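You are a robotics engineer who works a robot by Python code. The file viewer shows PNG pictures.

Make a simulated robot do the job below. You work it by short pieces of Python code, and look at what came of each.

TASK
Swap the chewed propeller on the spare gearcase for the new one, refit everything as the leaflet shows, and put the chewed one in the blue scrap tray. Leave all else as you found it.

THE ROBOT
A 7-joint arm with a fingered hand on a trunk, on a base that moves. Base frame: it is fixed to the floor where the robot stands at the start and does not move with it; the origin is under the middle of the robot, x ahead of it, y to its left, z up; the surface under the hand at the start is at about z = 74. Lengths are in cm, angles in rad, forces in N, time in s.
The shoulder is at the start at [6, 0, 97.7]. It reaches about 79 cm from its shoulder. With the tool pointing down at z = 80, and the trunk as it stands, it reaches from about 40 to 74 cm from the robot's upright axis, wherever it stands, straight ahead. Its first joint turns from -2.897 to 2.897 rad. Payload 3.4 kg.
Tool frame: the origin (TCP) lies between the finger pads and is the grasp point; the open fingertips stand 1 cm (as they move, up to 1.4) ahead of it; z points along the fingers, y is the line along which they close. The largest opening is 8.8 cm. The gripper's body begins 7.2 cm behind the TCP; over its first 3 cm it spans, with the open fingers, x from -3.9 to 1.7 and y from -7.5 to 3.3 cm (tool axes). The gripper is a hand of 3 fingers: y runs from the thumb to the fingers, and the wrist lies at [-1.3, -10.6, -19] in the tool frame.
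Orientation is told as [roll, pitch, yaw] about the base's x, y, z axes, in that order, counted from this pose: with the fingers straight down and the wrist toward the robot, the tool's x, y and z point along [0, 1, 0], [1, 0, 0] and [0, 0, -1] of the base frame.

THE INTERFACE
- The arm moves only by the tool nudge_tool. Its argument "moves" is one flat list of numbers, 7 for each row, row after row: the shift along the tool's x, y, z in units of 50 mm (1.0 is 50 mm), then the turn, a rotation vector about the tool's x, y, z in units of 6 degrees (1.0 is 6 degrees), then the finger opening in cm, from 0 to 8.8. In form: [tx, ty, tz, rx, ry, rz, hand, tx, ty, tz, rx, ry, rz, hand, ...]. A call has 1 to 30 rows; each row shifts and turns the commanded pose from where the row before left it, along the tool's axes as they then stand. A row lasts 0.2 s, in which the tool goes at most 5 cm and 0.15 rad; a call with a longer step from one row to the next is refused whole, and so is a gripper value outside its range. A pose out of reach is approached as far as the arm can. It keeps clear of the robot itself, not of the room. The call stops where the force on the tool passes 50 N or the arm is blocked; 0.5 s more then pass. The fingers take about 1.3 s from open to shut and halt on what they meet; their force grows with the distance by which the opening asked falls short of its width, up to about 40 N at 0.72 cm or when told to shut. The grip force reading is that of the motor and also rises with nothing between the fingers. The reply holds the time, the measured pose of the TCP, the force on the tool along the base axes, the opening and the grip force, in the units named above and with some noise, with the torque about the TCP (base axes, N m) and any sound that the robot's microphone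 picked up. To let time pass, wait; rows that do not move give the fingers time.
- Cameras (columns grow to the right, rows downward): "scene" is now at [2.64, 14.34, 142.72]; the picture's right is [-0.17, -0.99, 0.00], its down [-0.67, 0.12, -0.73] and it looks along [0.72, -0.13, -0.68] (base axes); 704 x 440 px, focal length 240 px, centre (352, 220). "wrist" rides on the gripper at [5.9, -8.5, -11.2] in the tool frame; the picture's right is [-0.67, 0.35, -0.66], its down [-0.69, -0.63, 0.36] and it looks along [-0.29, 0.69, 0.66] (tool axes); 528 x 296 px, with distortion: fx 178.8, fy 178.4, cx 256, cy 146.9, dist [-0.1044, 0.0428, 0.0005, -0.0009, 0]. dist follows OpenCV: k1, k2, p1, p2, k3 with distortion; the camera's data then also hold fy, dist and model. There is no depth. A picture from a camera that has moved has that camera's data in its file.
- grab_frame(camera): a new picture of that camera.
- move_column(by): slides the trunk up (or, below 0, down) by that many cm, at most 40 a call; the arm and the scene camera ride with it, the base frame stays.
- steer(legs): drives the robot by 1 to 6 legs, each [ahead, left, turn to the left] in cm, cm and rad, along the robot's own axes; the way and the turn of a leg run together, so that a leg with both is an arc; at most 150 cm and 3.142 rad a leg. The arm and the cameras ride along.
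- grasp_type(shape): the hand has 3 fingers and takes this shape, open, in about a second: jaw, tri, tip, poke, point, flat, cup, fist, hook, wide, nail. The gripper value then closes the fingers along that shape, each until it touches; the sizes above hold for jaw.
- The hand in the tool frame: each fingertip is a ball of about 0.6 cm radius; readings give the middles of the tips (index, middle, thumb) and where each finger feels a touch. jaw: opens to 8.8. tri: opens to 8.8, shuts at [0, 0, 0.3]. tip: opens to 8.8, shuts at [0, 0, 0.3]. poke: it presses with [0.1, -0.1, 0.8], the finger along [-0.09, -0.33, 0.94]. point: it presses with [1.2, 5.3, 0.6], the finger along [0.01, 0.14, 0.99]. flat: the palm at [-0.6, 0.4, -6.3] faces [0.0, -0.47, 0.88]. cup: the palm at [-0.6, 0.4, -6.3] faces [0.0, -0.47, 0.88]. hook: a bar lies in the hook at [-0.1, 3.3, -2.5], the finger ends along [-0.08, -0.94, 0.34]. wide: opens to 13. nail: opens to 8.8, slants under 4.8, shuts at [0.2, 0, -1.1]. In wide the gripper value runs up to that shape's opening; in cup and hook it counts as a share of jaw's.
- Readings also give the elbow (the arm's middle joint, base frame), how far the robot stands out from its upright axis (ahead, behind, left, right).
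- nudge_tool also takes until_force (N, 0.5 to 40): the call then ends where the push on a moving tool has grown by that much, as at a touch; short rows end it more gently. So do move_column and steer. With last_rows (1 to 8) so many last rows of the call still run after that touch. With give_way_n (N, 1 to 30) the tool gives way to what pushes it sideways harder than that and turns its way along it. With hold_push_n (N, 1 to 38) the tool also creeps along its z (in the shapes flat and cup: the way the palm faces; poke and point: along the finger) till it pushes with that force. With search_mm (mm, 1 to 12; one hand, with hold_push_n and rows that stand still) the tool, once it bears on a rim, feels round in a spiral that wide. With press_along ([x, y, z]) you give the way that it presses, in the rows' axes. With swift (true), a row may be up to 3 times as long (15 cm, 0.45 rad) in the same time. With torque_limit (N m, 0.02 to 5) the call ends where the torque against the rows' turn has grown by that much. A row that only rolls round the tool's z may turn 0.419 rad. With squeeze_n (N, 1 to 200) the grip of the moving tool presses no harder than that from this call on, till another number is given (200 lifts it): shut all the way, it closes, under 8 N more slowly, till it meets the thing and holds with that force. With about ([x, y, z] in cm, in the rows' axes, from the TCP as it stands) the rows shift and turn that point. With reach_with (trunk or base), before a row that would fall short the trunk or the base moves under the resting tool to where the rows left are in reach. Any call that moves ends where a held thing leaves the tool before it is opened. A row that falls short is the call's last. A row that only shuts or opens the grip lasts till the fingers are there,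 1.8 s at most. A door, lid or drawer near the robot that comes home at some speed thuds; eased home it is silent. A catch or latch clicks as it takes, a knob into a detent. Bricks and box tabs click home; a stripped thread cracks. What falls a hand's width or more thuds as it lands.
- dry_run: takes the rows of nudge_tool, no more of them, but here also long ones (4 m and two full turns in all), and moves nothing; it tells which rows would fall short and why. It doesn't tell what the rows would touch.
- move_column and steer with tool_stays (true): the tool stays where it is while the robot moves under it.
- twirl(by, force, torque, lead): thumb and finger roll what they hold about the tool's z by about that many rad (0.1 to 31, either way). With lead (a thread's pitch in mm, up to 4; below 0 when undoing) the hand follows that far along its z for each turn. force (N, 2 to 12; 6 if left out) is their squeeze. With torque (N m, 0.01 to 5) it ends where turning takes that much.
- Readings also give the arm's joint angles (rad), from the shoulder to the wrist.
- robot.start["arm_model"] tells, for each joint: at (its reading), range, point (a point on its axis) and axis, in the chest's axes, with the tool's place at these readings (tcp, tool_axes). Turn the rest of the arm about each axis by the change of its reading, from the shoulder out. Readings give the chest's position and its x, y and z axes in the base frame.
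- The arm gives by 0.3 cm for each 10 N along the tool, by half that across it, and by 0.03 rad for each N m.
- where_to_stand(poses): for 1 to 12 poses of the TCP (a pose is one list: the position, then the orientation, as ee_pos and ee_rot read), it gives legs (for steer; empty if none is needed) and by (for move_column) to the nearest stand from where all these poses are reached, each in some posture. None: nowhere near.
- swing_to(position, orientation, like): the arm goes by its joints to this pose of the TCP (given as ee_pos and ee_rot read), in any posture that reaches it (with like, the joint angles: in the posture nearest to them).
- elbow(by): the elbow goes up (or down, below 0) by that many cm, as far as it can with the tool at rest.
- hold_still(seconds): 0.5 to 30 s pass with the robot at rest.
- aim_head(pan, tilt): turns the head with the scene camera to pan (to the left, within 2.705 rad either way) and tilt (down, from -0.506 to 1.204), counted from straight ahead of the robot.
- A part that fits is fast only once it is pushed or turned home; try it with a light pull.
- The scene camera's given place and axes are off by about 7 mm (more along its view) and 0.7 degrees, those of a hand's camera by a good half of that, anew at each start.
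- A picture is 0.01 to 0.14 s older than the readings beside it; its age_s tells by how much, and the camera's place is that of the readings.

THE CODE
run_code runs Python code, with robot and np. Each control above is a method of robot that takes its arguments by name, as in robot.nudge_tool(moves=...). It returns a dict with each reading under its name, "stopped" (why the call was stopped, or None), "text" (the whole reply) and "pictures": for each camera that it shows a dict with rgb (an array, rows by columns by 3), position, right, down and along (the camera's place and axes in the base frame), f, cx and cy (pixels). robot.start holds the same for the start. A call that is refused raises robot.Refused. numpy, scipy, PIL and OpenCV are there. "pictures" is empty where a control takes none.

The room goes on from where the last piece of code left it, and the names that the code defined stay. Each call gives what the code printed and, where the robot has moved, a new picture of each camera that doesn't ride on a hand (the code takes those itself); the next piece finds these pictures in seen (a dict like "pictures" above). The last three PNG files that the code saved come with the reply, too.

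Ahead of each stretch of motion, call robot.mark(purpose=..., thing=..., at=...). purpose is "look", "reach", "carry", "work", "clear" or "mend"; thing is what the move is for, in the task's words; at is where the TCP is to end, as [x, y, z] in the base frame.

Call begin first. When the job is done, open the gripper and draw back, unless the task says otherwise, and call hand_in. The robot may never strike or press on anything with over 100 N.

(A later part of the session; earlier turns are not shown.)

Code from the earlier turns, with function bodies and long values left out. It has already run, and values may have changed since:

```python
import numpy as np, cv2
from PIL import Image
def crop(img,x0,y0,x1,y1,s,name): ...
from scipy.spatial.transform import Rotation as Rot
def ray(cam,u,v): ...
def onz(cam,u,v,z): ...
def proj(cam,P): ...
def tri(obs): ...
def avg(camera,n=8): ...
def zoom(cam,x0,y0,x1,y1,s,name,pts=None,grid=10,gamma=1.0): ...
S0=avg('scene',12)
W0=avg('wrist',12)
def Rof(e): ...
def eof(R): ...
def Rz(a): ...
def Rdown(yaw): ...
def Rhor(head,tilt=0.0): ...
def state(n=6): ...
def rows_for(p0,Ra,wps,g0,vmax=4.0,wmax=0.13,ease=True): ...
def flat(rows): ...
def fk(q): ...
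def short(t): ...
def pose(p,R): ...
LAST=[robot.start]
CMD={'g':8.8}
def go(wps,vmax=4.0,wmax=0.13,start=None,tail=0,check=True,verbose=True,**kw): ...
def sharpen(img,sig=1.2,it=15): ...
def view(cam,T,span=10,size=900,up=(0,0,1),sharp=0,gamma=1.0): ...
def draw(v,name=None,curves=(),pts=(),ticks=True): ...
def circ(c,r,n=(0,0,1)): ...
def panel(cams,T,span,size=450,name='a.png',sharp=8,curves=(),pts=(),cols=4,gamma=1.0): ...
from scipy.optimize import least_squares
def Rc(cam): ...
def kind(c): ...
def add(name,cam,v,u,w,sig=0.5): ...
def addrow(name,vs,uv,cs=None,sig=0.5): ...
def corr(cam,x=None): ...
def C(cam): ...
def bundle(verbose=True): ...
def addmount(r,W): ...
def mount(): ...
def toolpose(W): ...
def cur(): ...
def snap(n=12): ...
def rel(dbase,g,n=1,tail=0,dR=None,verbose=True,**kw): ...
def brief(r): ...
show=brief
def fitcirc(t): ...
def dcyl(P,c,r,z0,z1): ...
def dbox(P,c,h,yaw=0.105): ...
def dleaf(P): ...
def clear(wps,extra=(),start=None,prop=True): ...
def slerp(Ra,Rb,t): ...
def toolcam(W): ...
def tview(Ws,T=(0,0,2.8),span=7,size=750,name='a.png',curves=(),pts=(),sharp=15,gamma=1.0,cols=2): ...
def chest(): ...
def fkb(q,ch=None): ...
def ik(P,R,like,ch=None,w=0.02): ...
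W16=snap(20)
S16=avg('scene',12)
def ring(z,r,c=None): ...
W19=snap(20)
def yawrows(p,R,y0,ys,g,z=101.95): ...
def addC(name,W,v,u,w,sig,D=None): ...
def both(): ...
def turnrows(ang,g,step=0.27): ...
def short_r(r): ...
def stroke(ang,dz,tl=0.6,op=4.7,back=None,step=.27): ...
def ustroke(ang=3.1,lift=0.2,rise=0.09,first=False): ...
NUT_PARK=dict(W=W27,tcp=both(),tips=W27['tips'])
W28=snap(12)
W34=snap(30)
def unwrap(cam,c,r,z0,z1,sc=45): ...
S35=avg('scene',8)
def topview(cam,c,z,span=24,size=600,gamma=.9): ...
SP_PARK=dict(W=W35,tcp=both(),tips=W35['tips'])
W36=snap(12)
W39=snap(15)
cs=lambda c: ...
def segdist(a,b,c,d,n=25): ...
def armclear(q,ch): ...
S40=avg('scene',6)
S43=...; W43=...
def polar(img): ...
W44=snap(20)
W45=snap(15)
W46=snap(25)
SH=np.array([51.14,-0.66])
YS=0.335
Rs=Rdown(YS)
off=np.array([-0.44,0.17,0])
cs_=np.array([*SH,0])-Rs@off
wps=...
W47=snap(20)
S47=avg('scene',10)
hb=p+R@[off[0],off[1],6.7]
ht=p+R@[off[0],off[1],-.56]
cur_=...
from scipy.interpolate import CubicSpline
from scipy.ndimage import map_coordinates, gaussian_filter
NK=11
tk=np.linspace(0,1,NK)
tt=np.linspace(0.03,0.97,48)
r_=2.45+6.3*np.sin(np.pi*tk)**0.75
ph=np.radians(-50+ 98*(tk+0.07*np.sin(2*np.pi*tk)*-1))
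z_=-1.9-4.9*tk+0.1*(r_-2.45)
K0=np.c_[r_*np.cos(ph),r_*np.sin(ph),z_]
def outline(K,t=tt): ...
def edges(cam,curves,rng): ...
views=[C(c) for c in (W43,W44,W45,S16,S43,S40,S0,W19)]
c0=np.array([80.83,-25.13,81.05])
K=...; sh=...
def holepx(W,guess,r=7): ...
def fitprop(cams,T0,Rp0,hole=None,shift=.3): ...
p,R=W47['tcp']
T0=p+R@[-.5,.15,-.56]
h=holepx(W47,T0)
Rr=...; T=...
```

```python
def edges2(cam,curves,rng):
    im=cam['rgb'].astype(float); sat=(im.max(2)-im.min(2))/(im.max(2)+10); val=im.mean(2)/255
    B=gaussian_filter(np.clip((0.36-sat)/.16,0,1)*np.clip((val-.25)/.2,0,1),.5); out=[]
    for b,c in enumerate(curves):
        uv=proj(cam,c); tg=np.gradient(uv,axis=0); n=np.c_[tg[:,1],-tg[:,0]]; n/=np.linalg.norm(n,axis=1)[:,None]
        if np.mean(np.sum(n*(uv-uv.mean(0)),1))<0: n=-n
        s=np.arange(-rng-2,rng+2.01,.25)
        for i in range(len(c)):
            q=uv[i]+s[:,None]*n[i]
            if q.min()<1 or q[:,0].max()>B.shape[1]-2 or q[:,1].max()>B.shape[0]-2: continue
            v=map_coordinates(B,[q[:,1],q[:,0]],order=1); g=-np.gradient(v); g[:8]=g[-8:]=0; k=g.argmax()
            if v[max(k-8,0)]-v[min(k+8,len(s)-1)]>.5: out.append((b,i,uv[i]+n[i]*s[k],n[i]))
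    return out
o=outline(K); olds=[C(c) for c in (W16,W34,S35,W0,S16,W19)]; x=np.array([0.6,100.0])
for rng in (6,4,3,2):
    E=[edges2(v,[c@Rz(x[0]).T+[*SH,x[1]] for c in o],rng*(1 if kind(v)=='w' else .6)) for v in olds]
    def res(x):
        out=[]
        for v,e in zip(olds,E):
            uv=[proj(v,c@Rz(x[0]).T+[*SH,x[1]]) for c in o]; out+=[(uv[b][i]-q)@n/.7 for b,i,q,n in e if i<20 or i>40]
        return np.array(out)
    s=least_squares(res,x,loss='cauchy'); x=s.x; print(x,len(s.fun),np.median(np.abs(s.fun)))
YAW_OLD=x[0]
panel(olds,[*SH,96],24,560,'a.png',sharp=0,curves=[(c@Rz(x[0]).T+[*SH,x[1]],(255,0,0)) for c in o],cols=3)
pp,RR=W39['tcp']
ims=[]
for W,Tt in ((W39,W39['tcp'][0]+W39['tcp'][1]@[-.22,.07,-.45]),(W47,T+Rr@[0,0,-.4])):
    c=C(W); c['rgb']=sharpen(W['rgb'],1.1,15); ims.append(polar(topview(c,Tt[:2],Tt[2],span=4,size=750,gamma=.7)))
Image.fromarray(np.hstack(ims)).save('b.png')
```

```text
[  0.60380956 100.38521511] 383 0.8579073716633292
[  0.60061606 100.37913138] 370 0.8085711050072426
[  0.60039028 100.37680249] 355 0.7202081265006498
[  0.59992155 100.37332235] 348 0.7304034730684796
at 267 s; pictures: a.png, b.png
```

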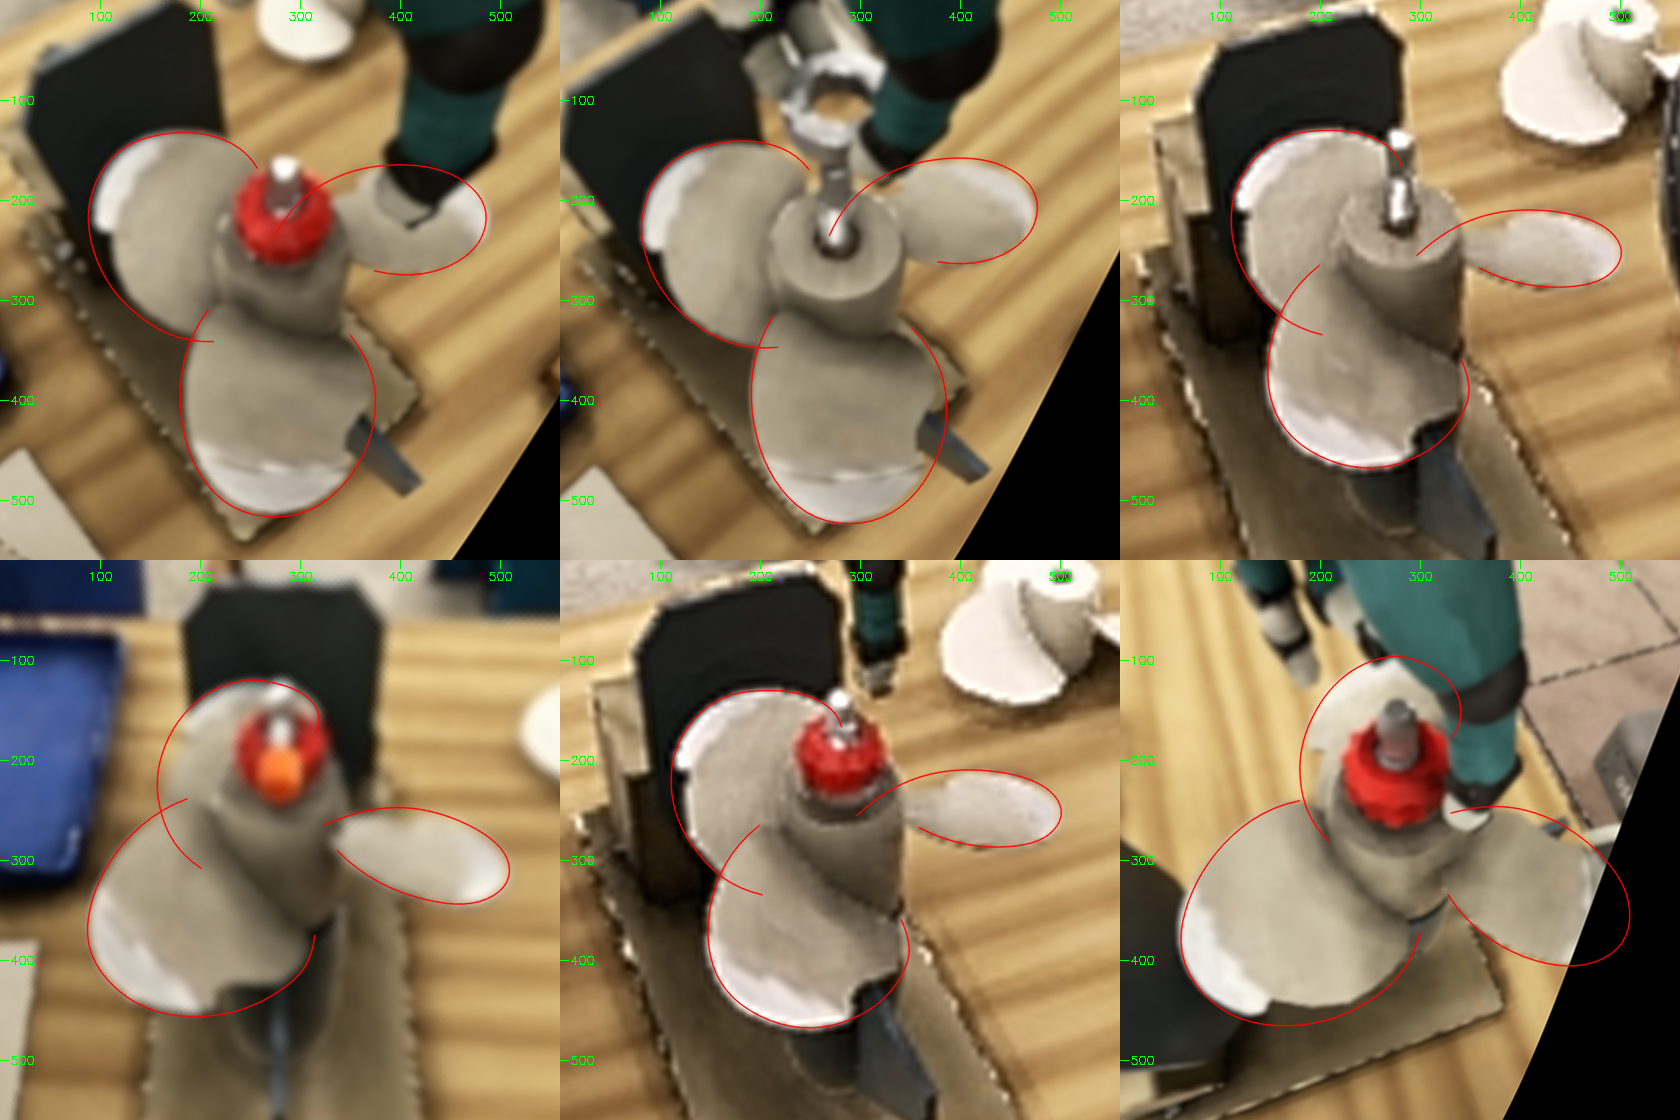

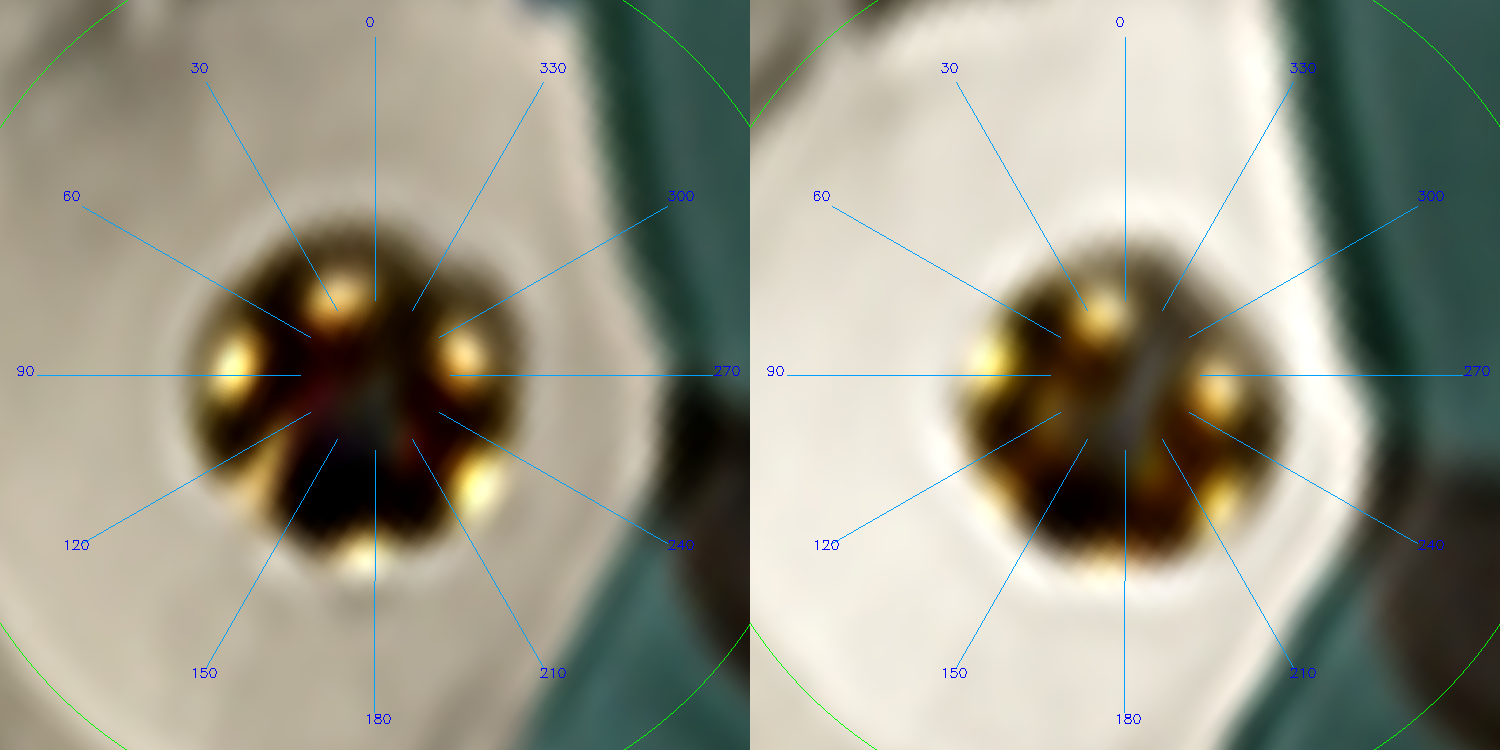

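```python
p,R=W47['tcp']
Rcor=Rz(YAW_OLD)@Rr.T; Tn=np.array([*SH,T[2]-0.8])
pn=Tn+Rcor@(p-T); Rn=Rcor@R; print(pn,eof(Rn))
r=go([(pn,Rn,0)],start=(p,R),vmax=.3,wmax=.03,tail=2)
W48=snap(20); S48=avg('scene',10)
h=holepx(W48,Tn-[0,0,.3])
T,Rr=fitprop([C(W48),C(S48)],Tn,Rz(YAW_OLD),None)
print('top',T.round(2),'bottom',(T+Rr@[0,0,-7.45]).round(2),'tilt,yaw',Rot.from_matrix(Rr).as_euler('xyz').round(3))
panel([C(W48),C(S48)],[*SH,106],24,850,'a.png',sharp=0,curves=[(c@Rr.T+T,(255,0,0)) for c in outline(K)]+[circ(T+Rr@[0,0,-.4],.88,Rr[:,2]),circ(T+Rr@[0,0,-7.45],2.65,Rr[:,2]),(np.array([[*SH,92.5],[*SH,104.5]]),(255,255,0))])
```

```text
[ 50.67879868  -0.19225938 111.84201121] [-0.07970987 -0.00938556  0.42747378]
stopped: None
clock: 268.3
ee_pos: [50.66, -0.25, 111.63]
ee_rot: [-0.079, -0.011, 0.428]
force: [0.3, 0.5, -4.8]
mean force: [-0.17, 0.3, -4.33]
moment: [0.0, 0.02, 0.0]
grip_width: 4.08
grasp_force: 26.4
fingertips: [[0.56, 2.92, 0.23], [-0.94, 3.08, 0.33], [-0.01, -2.86, 0.17]]
touch: [[0.37, 2.57, 0.34], [-0.89, 2.75, 0.3], [0.02, -2.42, 0.32]]
joint angles: [-0.723, -0.305, -0.218, 2.133, -0.269, 0.667, 0.195]
stops so far: 1
tcp [ 50.79  -0.16 111.61] rpy [-0.0773 -0.0108  0.4287]
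n [97, 97] med 0.25 shifts [ 0.06  0.02 -0.1   0.31]
top [ 51.24  -0.61 112.45] bottom [ 51.21  -0.53 105.  ] tilt,yaw [ 0.012 -0.003  0.6  ]
at 268 s; pictures: scene, a.png
```

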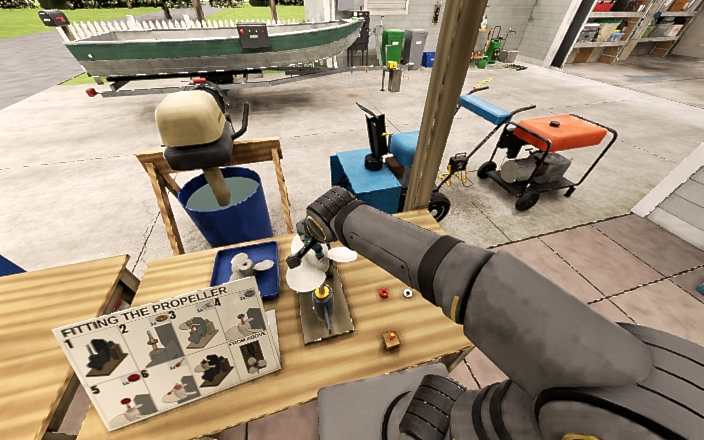

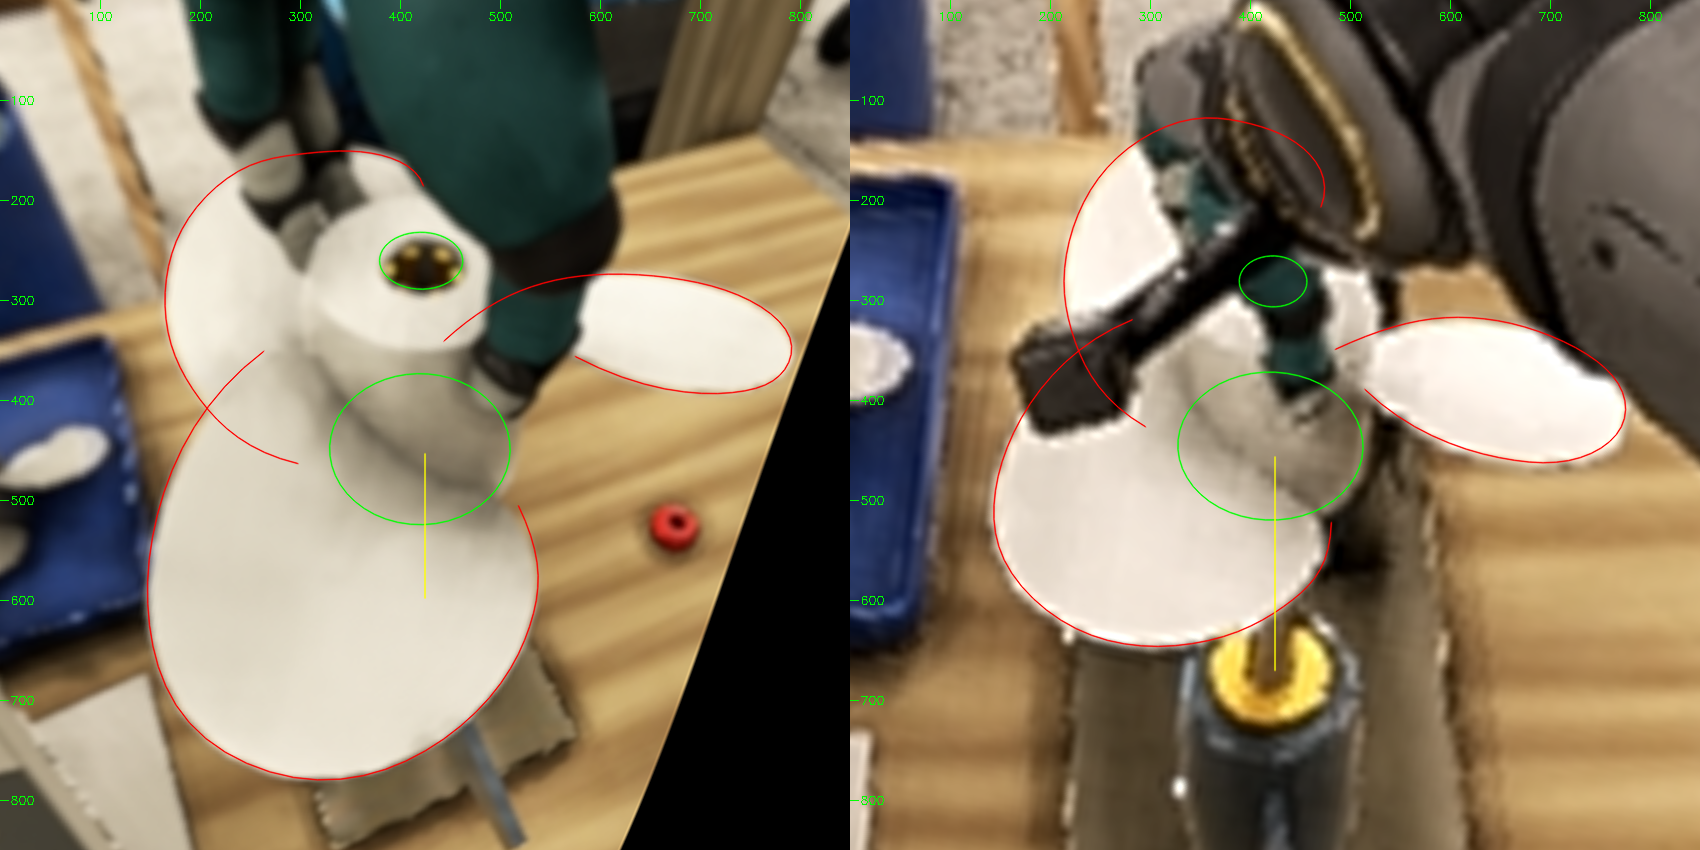

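```python
robot.mark(purpose='work',thing='slide the new propeller down the shaft',at=[50.7,-0.25,99.1])
p,R=cur()
d=lambda v: list(R.T@np.array(v,float)/5)+[0,0,0,0]
rows=[d([0,-0.04,-.2])]+[d([0,0,-.2])]*5+[d([0,0,-.4])]*8+[[0]*7]*2
r=robot.nudge_tool(moves=flat(rows),until_force=3.5); LAST[0]=r; show(r)
W49=snap(15); S49=avg('scene',6)
T,Rr=fitprop([C(W49),C(S49)],T+[0,0,W49['tcp'][0][2]-p[2]],Rr,None)
print('top',T.round(2),'bottom',(T+Rr@[0,0,-7.45]).round(2),'tilt,yaw',Rot.from_matrix(Rr).as_euler('xyz').round(3))
panel([C(W49),C(S49)],[*SH,103],24,850,'a.png',sharp=0,curves=[(c@Rr.T+T,(255,0,0)) for c in outline(K)])
```

```text
stopped: stopped in row 12: the force on the tool changed by as much as was asked; the commanded pose now lies on the row's line, as far along as the tool got
clock: 271.1
ee_pos: [50.65, -0.43, 109.14]
ee_rot: [-0.079, -0.011, 0.428]
force: [0.0, 1.0, -3.4]
moment: [0.04, -0.01, 0.0]
grip_width: 4.05
grasp_force: 26.6
fingertips: [[0.56, 2.92, 0.23], [-0.94, 3.08, 0.33], [-0.1, -2.76, 0.2]]
touch: [[0.37, 2.52, 0.31], [-0.89, 2.75, 0.33], [-0.09, -2.51, 0.15]]
joint angles: [-0.707, -0.284, -0.213, 2.197, -0.283, 0.583, 0.213]
stops so far: 1
stopped in row 12: the force on the tool changed by as much as was asked; the commanded pose now lies on the row's line, as far along as the tool got
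tcp [ 50.77  -0.49 109.17] rpy [-0.0791 -0.01    0.4294]
n [96, 81] med 0.16 shifts [ 0.06  0.05 -0.82  0.4 ]
top [ 51.21  -0.99 110.06] bottom [ 51.24  -0.92 102.61] tilt,yaw [ 0.006 -0.009  0.602]
at 271 s; pictures: scene, a.png
```

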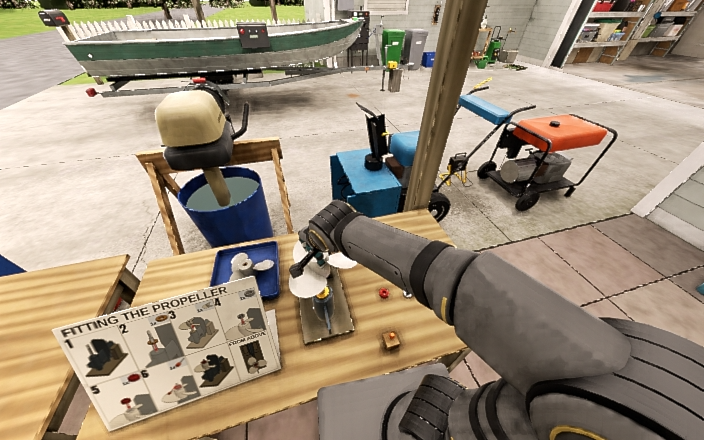

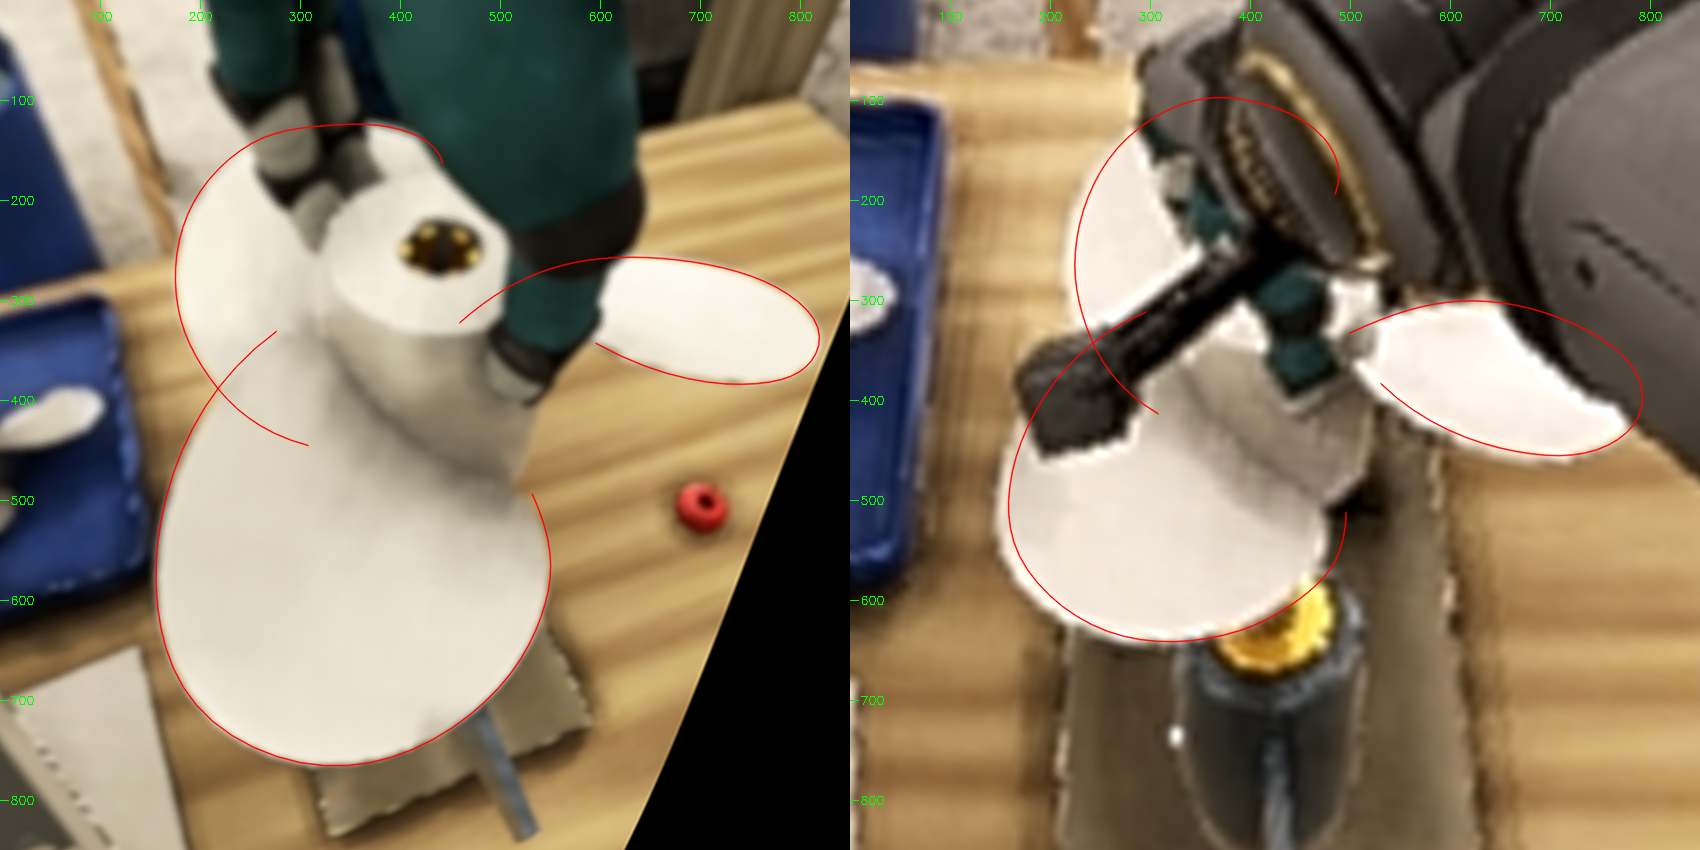

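```python
p,R=cur()
rows=[d([0,0.12,0.08]),d([-0.03,0.1,0])]+[d([0,0,-.2])]*4+[d([0,0,-.4])]*8+[[0]*7]*2
r=robot.nudge_tool(moves=flat(rows),until_force=4); LAST[0]=r; show(r)
W50=snap(15); S50=avg('scene',6)
T,Rr=fitprop([C(W50),C(S50)],T+W50['tcp'][0]-p,Rr,None)
print('top',T.round(2),'bottom',(T+Rr@[0,0,-7.45]).round(2),'tilt,yaw',Rot.from_matrix(Rr).as_euler('xyz').round(3))
panel([C(W50),C(S50)],[*SH,101],24,850,'a.png',sharp=0,curves=[(c@Rr.T+T,(255,0,0)) for c in outline(K)])
```

```text
stopped: stopped in row 6: the force on the tool changed by as much as was asked; the commanded pose now lies on the row's line, as far along as the tool got
clock: 272.8
ee_pos: [50.62, -0.23, 109.01]
ee_rot: [-0.079, -0.013, 0.428]
force: [0.2, -0.6, -4.7]
moment: [-0.01, 0.0, 0.0]
grip_width: 4.05
grasp_force: 26.0
fingertips: [[0.56, 2.92, 0.23], [-0.94, 3.08, 0.33], [0.09, -2.87, 0.28]]
touch: [[0.44, 2.62, 0.24], [-0.93, 2.78, 0.27], [-0.04, -2.49, 0.33]]
joint angles: [-0.703, -0.283, -0.202, 2.199, -0.286, 0.579, 0.223]
stops so far: 1
stopped in row 6: the force on the tool changed by as much as was asked; the commanded pose now lies on the row's line, as far along as the tool got
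tcp [ 50.67  -0.14 109.05] rpy [-0.0791 -0.0125  0.4296]
n [97, 83] med 0.2 shifts [ 0.11  0.06 -0.51  0.35]
top [ 51.08  -0.55 109.91] bottom [ 51.22  -0.66 102.46] tilt,yaw [-0.022 -0.007  0.584]
at 273 s; pictures: scene, a.png
```

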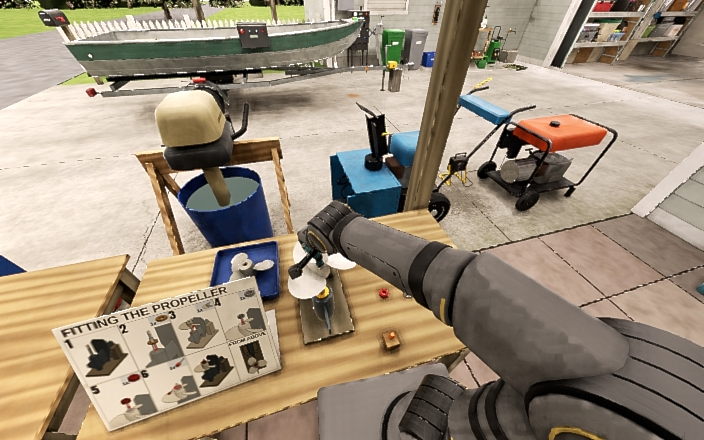

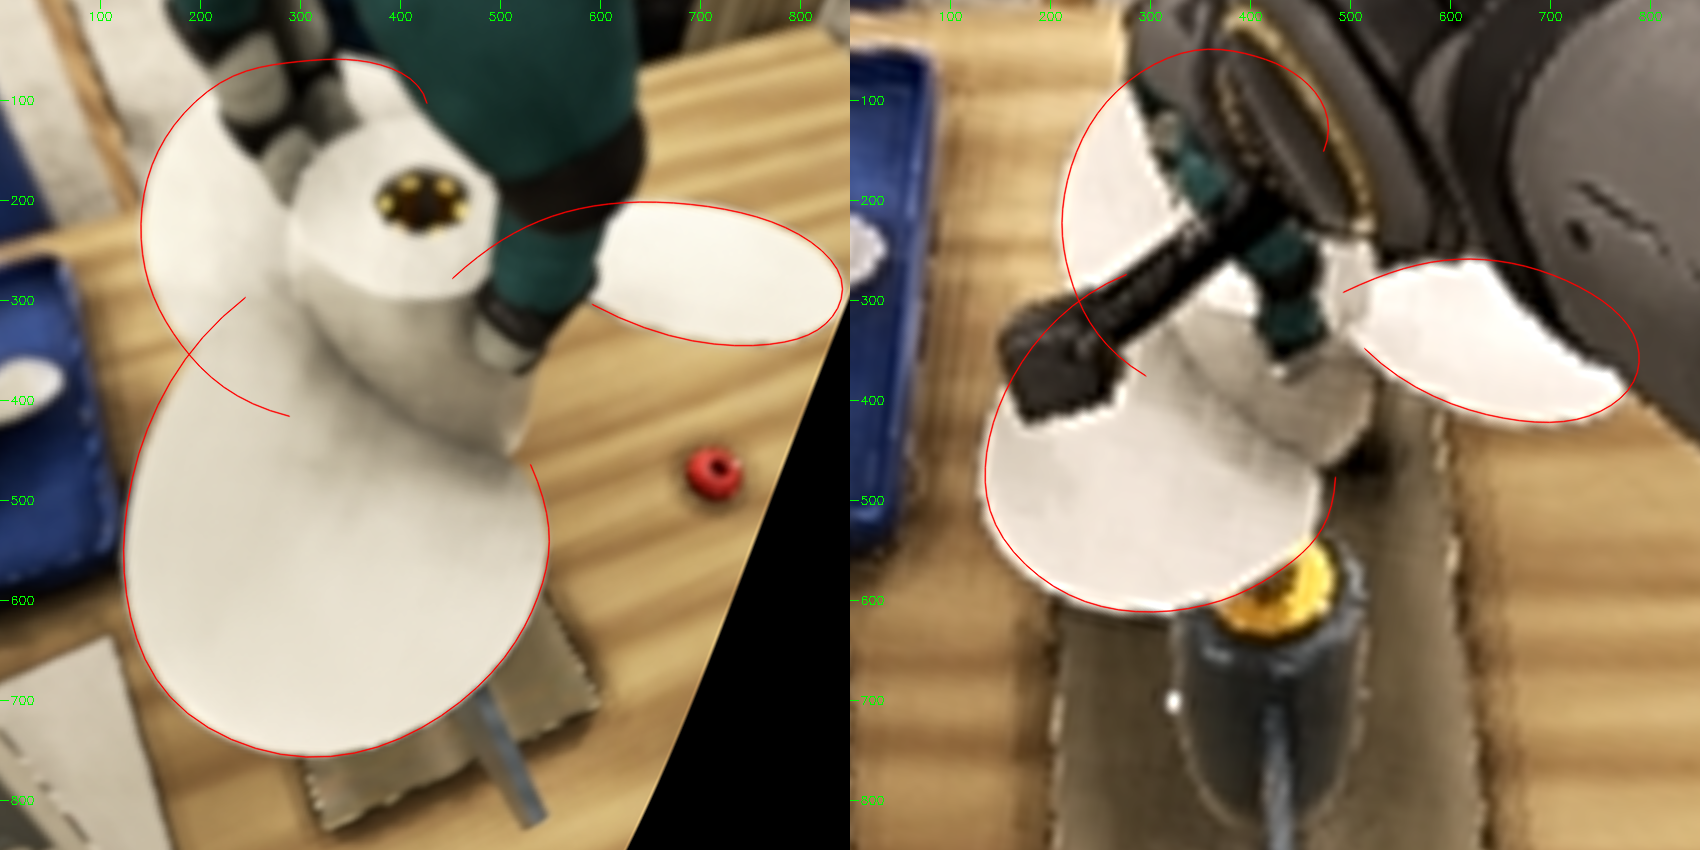

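```python
p,R=cur()
rows=[d([0,0,-.15])]*4+[d([0,0,-.4])]*9+[[0]*7]*2
r=robot.nudge_tool(moves=flat(rows),until_force=5); LAST[0]=r; show(r)
def chk(Tg,Rg,zc=101):
    global W,S,T,Rr
    W=snap(15); S=avg('scene',6)
    T,Rr=fitprop([C(W),C(S)],Tg,Rg,None)
    print('top',T.round(2),'bottom',(T+Rr@[0,0,-7.45]).round(2),'tilt,yaw',Rot.from_matrix(Rr).as_euler('xyz').round(3))
    panel([C(W),C(S)],[*SH,zc],24,850,'a.png',sharp=0,curves=[(c@Rr.T+T,(255,0,0)) for c in outline(K)])
chk(T+cur()[0]-p,Rr)
```

```text
stopped: None
clock: 276.0
ee_pos: [50.6, -0.14, 104.91]
ee_rot: [-0.079, -0.013, 0.428]
force: [3.0, -0.3, -3.4]
mean force: [2.19, 0.33, -3.94]
moment: [0.04, -0.02, 0.02]
grip_width: 4.04
grasp_force: 26.3
fingertips: [[0.56, 2.92, 0.23], [-0.97, 3.12, 0.35], [-0.03, -2.79, 0.24]]
touch: [[0.48, 2.56, 0.27], [-0.9, 2.82, 0.27], [-0.06, -2.51, 0.19]]
joint angles: [-0.674, -0.225, -0.188, 2.292, -0.323, 0.433, 0.271]
stops so far: 1
tcp [ 50.74  -0.04 104.9 ] rpy [-0.0782 -0.012   0.4309]
n [97, 69] med 0.17 shifts [ 0.15  0.1  -0.14  0.55]
top [ 51.2   -0.53 105.72] bottom [51.31 -0.57 98.27] tilt,yaw [-0.012 -0.01   0.589]
at 276 s; pictures: scene, a.png
```

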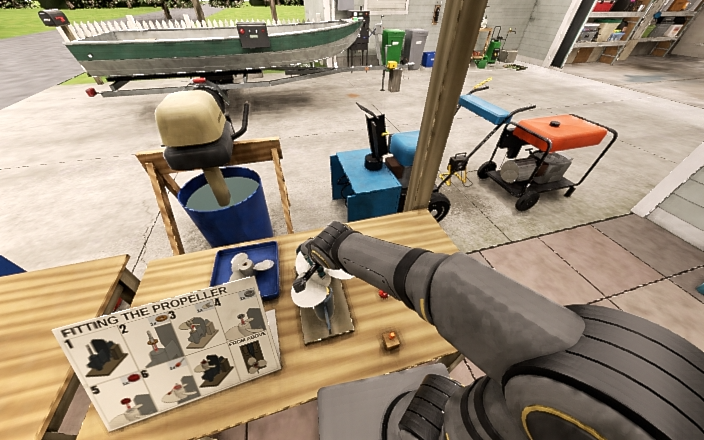

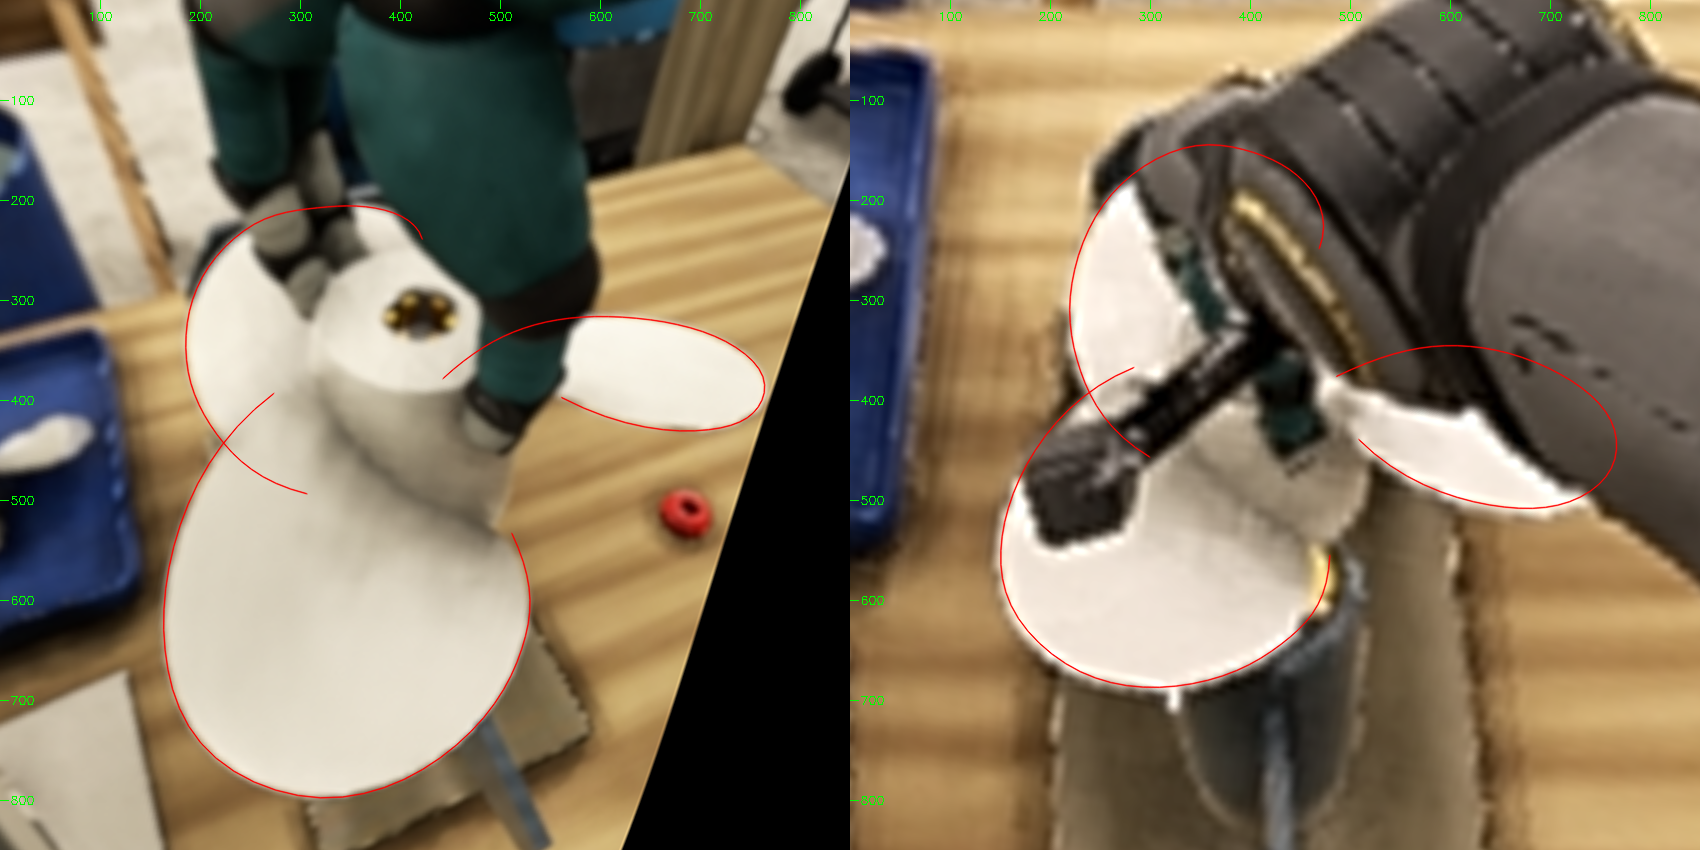

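```python
p,R=cur()
rows=[d([0.08,0,-.4])]+[d([0,0,-.5])]*9+[d([0,0,-.2])]*8
print(short(robot.dry_run(moves=flat(rows))['text']))
r=robot.nudge_tool(moves=flat(rows),until_force=9); LAST[0]=r; show(r)
chk(T+cur()[0]-p,Rr,97)
```

```text
every row is in reach
stopped: stopped in row 17: the force on the tool changed by as much as was asked; the commanded pose now lies on the row's line, as far along as the tool got
clock: 279.9
ee_pos: [50.86, -0.16, 99.35]
ee_rot: [-0.079, -0.011, 0.428]
force: [2.1, 0.6, -1.5]
moment: [-0.02, 0.03, 0.03]
grip_width: 4.02
grasp_force: 25.9
fingertips: [[0.47, 2.78, 0.32], [-0.92, 3.07, 0.27], [-0.03, -2.79, 0.24]]
touch: [[0.35, 2.61, 0.32], [-0.9, 2.83, 0.3], [0.0, -2.46, 0.22]]
joint angles: [-0.604, -0.105, -0.133, 2.375, -0.438, 0.236, 0.407]
stops so far: 1
stopped in row 17: the force on the tool changed by as much as was asked; the commanded pose now lies on the row's line, as far along as the tool got
tcp [50.75 -0.12 99.42] rpy [-0.079  -0.0094  0.4306]
n [96, 67] med 0.15 shifts [ 0.07  0.09 -0.49  0.44]
top [ 51.2   -0.69 100.27] bottom [51.25 -0.68 92.82] tilt,yaw [-0.003 -0.006  0.568]
at 280 s; pictures: scene, a.png
```

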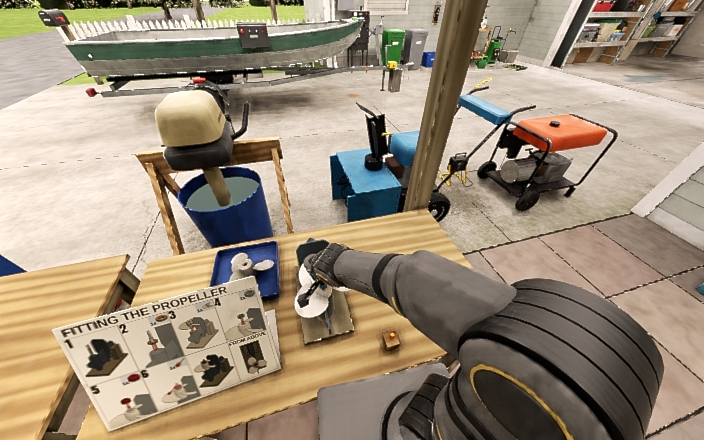

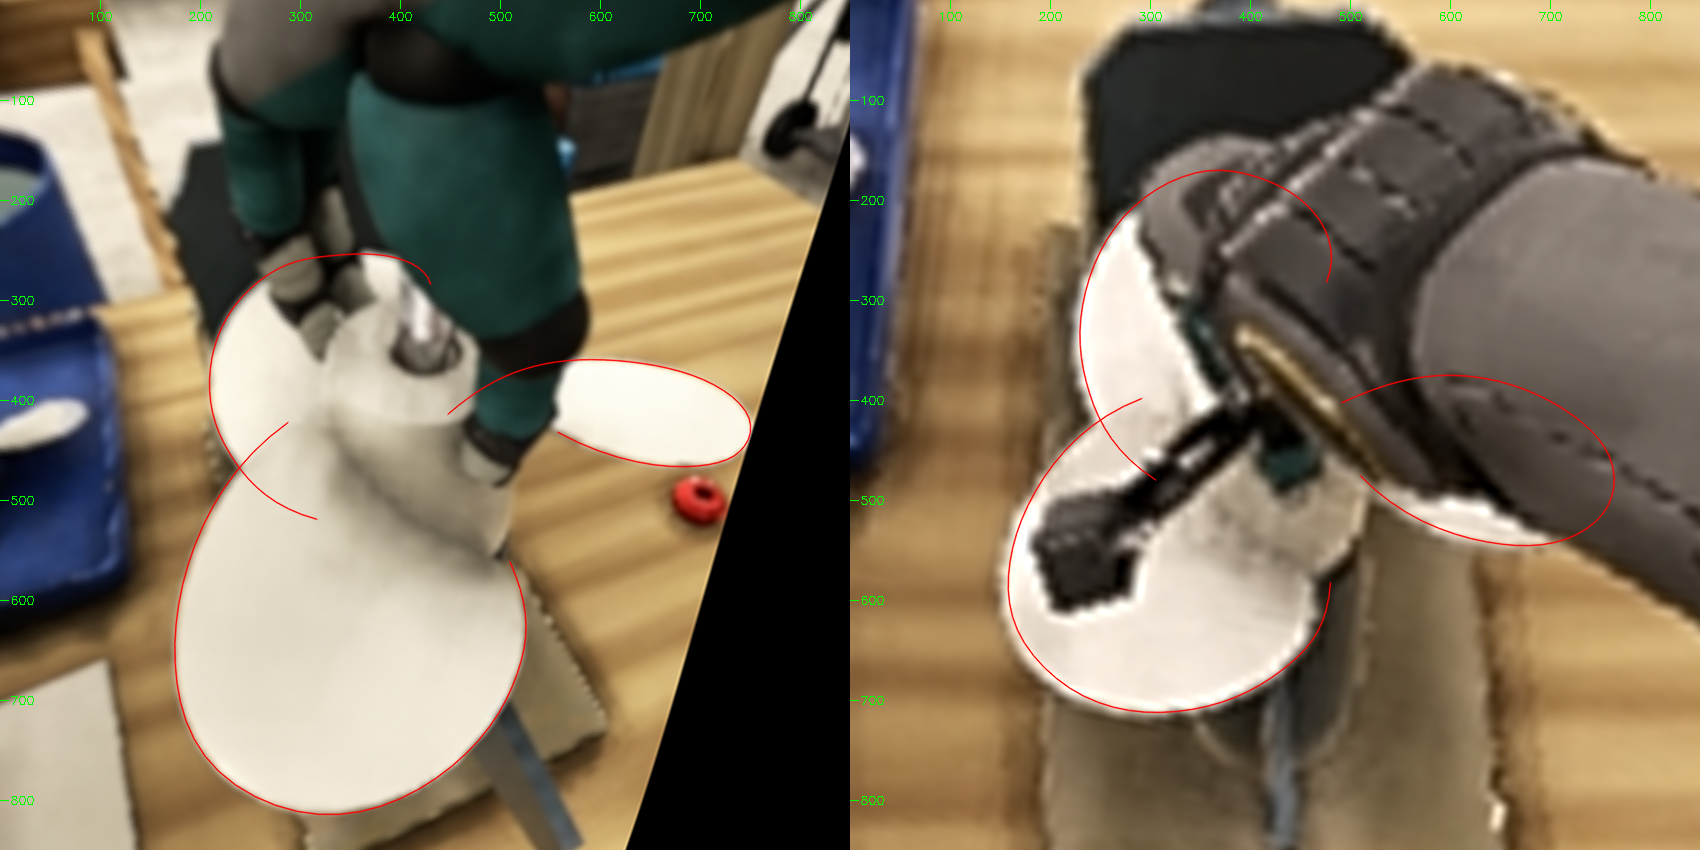

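```python
robot.mark(purpose='clear',thing='new propeller on the shaft',at=[50.8,-0.4,107])
p,R=cur()
dd=lambda v,g: list(R.T@np.array(v,float)/5)+[0,0,0,g]
r=robot.nudge_tool(moves=flat([dd([0,0,0],5.8),dd([0,0,0.1],6.5),dd([0,0,.8],6.6),dd([0,0,2],6.6),dd([0,0,3],6.2),dd([0,0,2],5.8)])); LAST[0]=r; CMD['g']=5.8; short_r(r)
W51=snap(20); S51=avg('scene',6)
panel([C(W34),C(W51)],[*SH,100.5],10,850,'a.png',sharp=12,curves=[ring(99.7,2.35),ring(99.7,.9),ring(104.5,.4)],gamma=1.1)
vv=view(C(W36),[56,-30.5,74.5],9,700); print(onz(vv,374,338,74.85))
vv=view(C(W28),[57.2,-22.5,75],9,700); print(onz(vv,344,333,75.7))
for d_ in (SP_PARK,NUT_PARK): print(d_['tcp'][0],fitcirc(d_['tips']))
p,R=both()
for dz in (0,12):
    dv=np.array([0,0,dz])
    for nm,wp in [('spacer',[(dv+[55.5,-25,103],Rdown(-.2),5),(dv+[56,-30.6,75],Rdown(-.3),5)]),('nut',[(dv+[55.5,-21,103],Rdown(-.2),5),(dv+[57.1,-22.6,75],Rdown(-.25),5)])]:
        print(dz,nm,short(robot.dry_run(moves=flat(rows_for(p,R,wp,5)))['text']))
    for y0,y1 in [(1.9,-1.2),(1.55,-1.55),(2.2,-1.6)]:
        rows=rows_for(p,R,[(dv+[*SH,102],Rdown(y0),5)],5)+turnrows(y1-y0,5,.39)
        print(dz,y0,y1,len(rows),short(robot.dry_run(moves=flat(rows))['text']))
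```

```text
None t 282.6 pos [50.58, -0.14, 107.2] yaw 0.428 F [-0.3, 0.0, -0.5] M [0.01, 0.03, 0.0] w 5.82 0.1 heard None
tcp [ 50.51  -0.12 107.21] rpy [-0.0801 -0.011   0.4286]
[ 55.71722555 -30.63723916  74.85      ]
[ 57.10800714 -22.28796969  75.7       ]
[ 56.04429624 -30.53653762  74.98581463] (array([-0.27499495, -0.00061466]), np.float64(1.814451326255648))
[ 57.17801862 -22.52889399  75.05896878] (array([ 0.18736789, -0.0045554 ]), np.float64(1.8774785204059568))
0 spacer every row is in reach
0 nut every row is in reach
0 1.9 -1.2 22 every row is in reach
0 1.55 -1.55 19 every row is in reach
0 2.2 -1.6 26 every row is in reach
12 spacer every row is in reach
12 nut every row is in reach
12 1.9 -1.2 22 every row is in reach
12 1.55 -1.55 19 every row is in reach
12 2.2 -1.6 26 every row is in reach
at 283 s; pictures: scene, a.png
```

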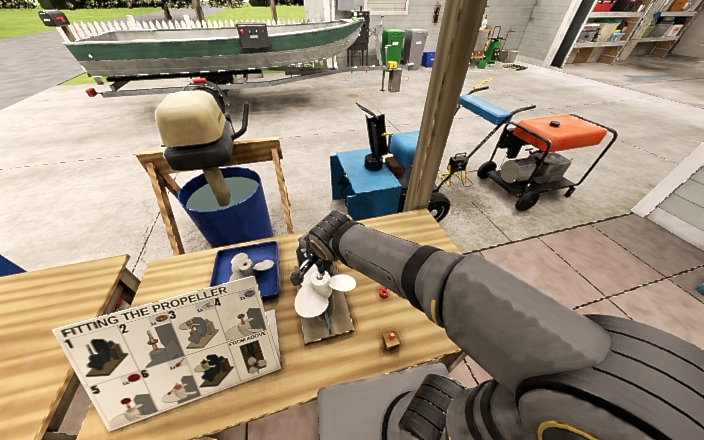

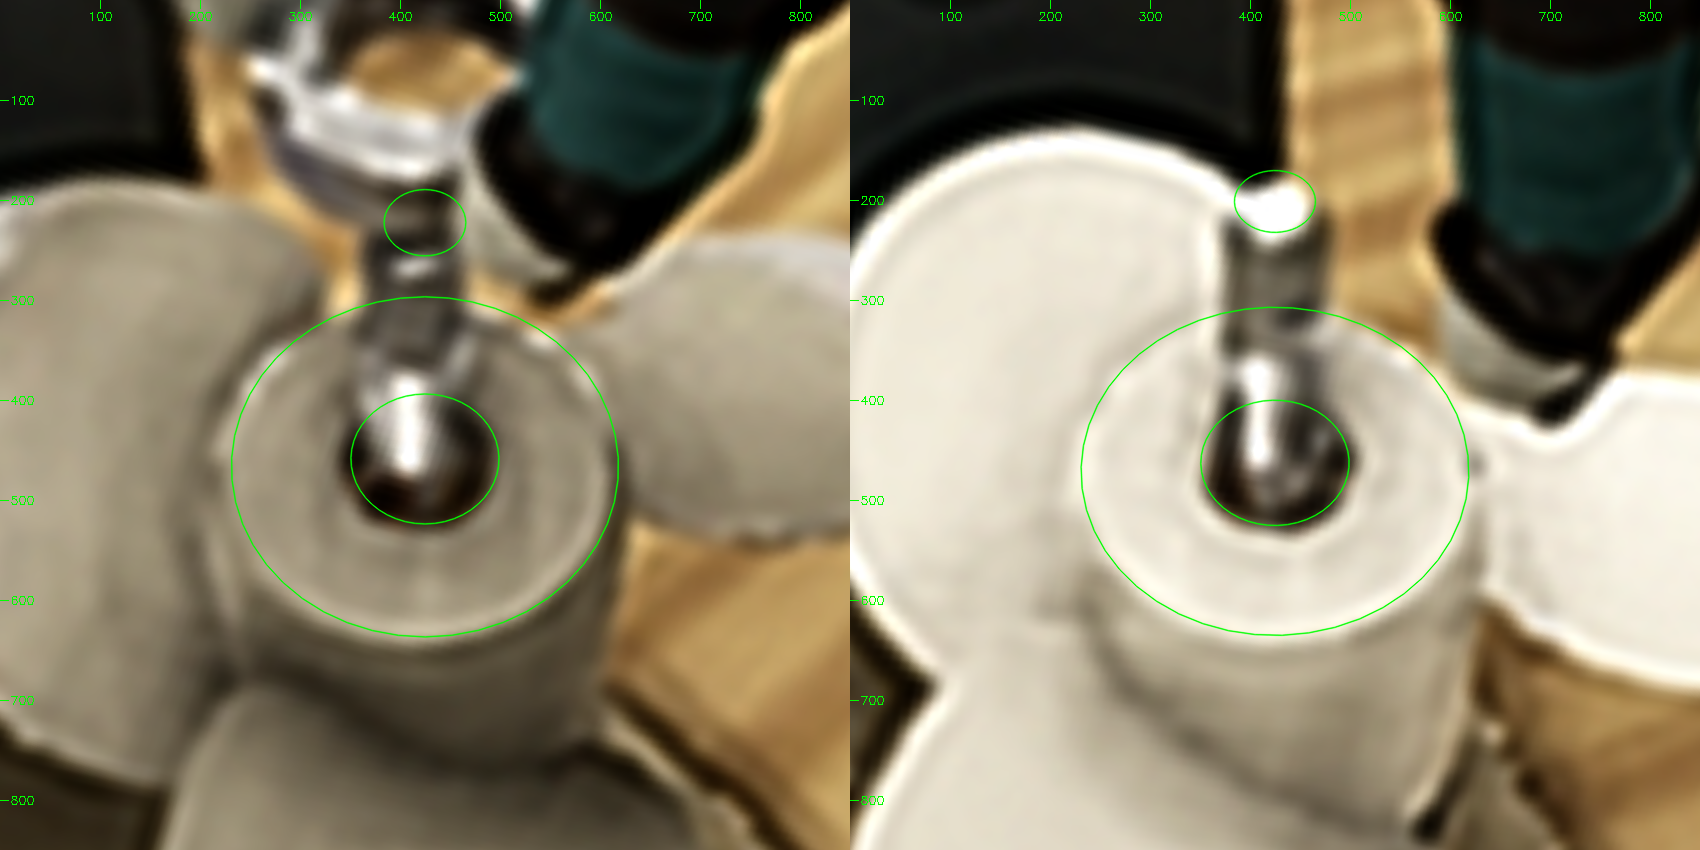

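```python
Rk=Rdown(-.3); sp=np.array([55.85,-30.72,0])+Rk@[.2,0,0]
robot.mark(purpose='reach',thing='grey spacer on the bench',at=[float(sp[0]),float(sp[1]),75.0])
p,R=both()
wps=[([52,-7,108.5],Rdown(.2),5),([55.5,-26,103],Rdown(-.2),4.6),([sp[0],sp[1],88],Rk,4.4),([sp[0],sp[1],77.5],Rk,4.2)]
clear(wps)
r=go(wps,start=(p,R),verbose=False); short_r(r); print(r['joint angles'])
W52=snap(15)
vs=panel([C(W52)],[55.85,-30.72,74.8],8,800,'a.png',sharp=12,curves=[ring(74.85,1.45,(55.85,-30.72)),ring(74.85,.85,(55.85,-30.72))])
print(both()[0],sp)
```

```text
{'case': (12.6, 0, '0/28'), 'plate': (9.8, 0, '4/28'), 'table': (1.7, 0, '27/28'), 'leaf': (15.8, 0, '0/28'), 'prop': (5.1, 0, '0/28')}
None t 286.2 pos [55.87, -30.68, 77.45] yaw -0.301 F [-0.5, 0.0, 0.1] M [0.04, 0.0, -0.01] w 4.22 0.0 heard None
[-0.199, 0.906, -0.595, 2.147, 2.562, 0.569, -2.276]
tcp [ 55.83 -30.67  77.45] rpy [-0.0012  0.0031 -0.3027]
[ 55.84862084 -30.67515499  77.44947293] [ 55.90910404 -30.5289327    0.        ]
at 286 s; pictures: scene, a.png
```

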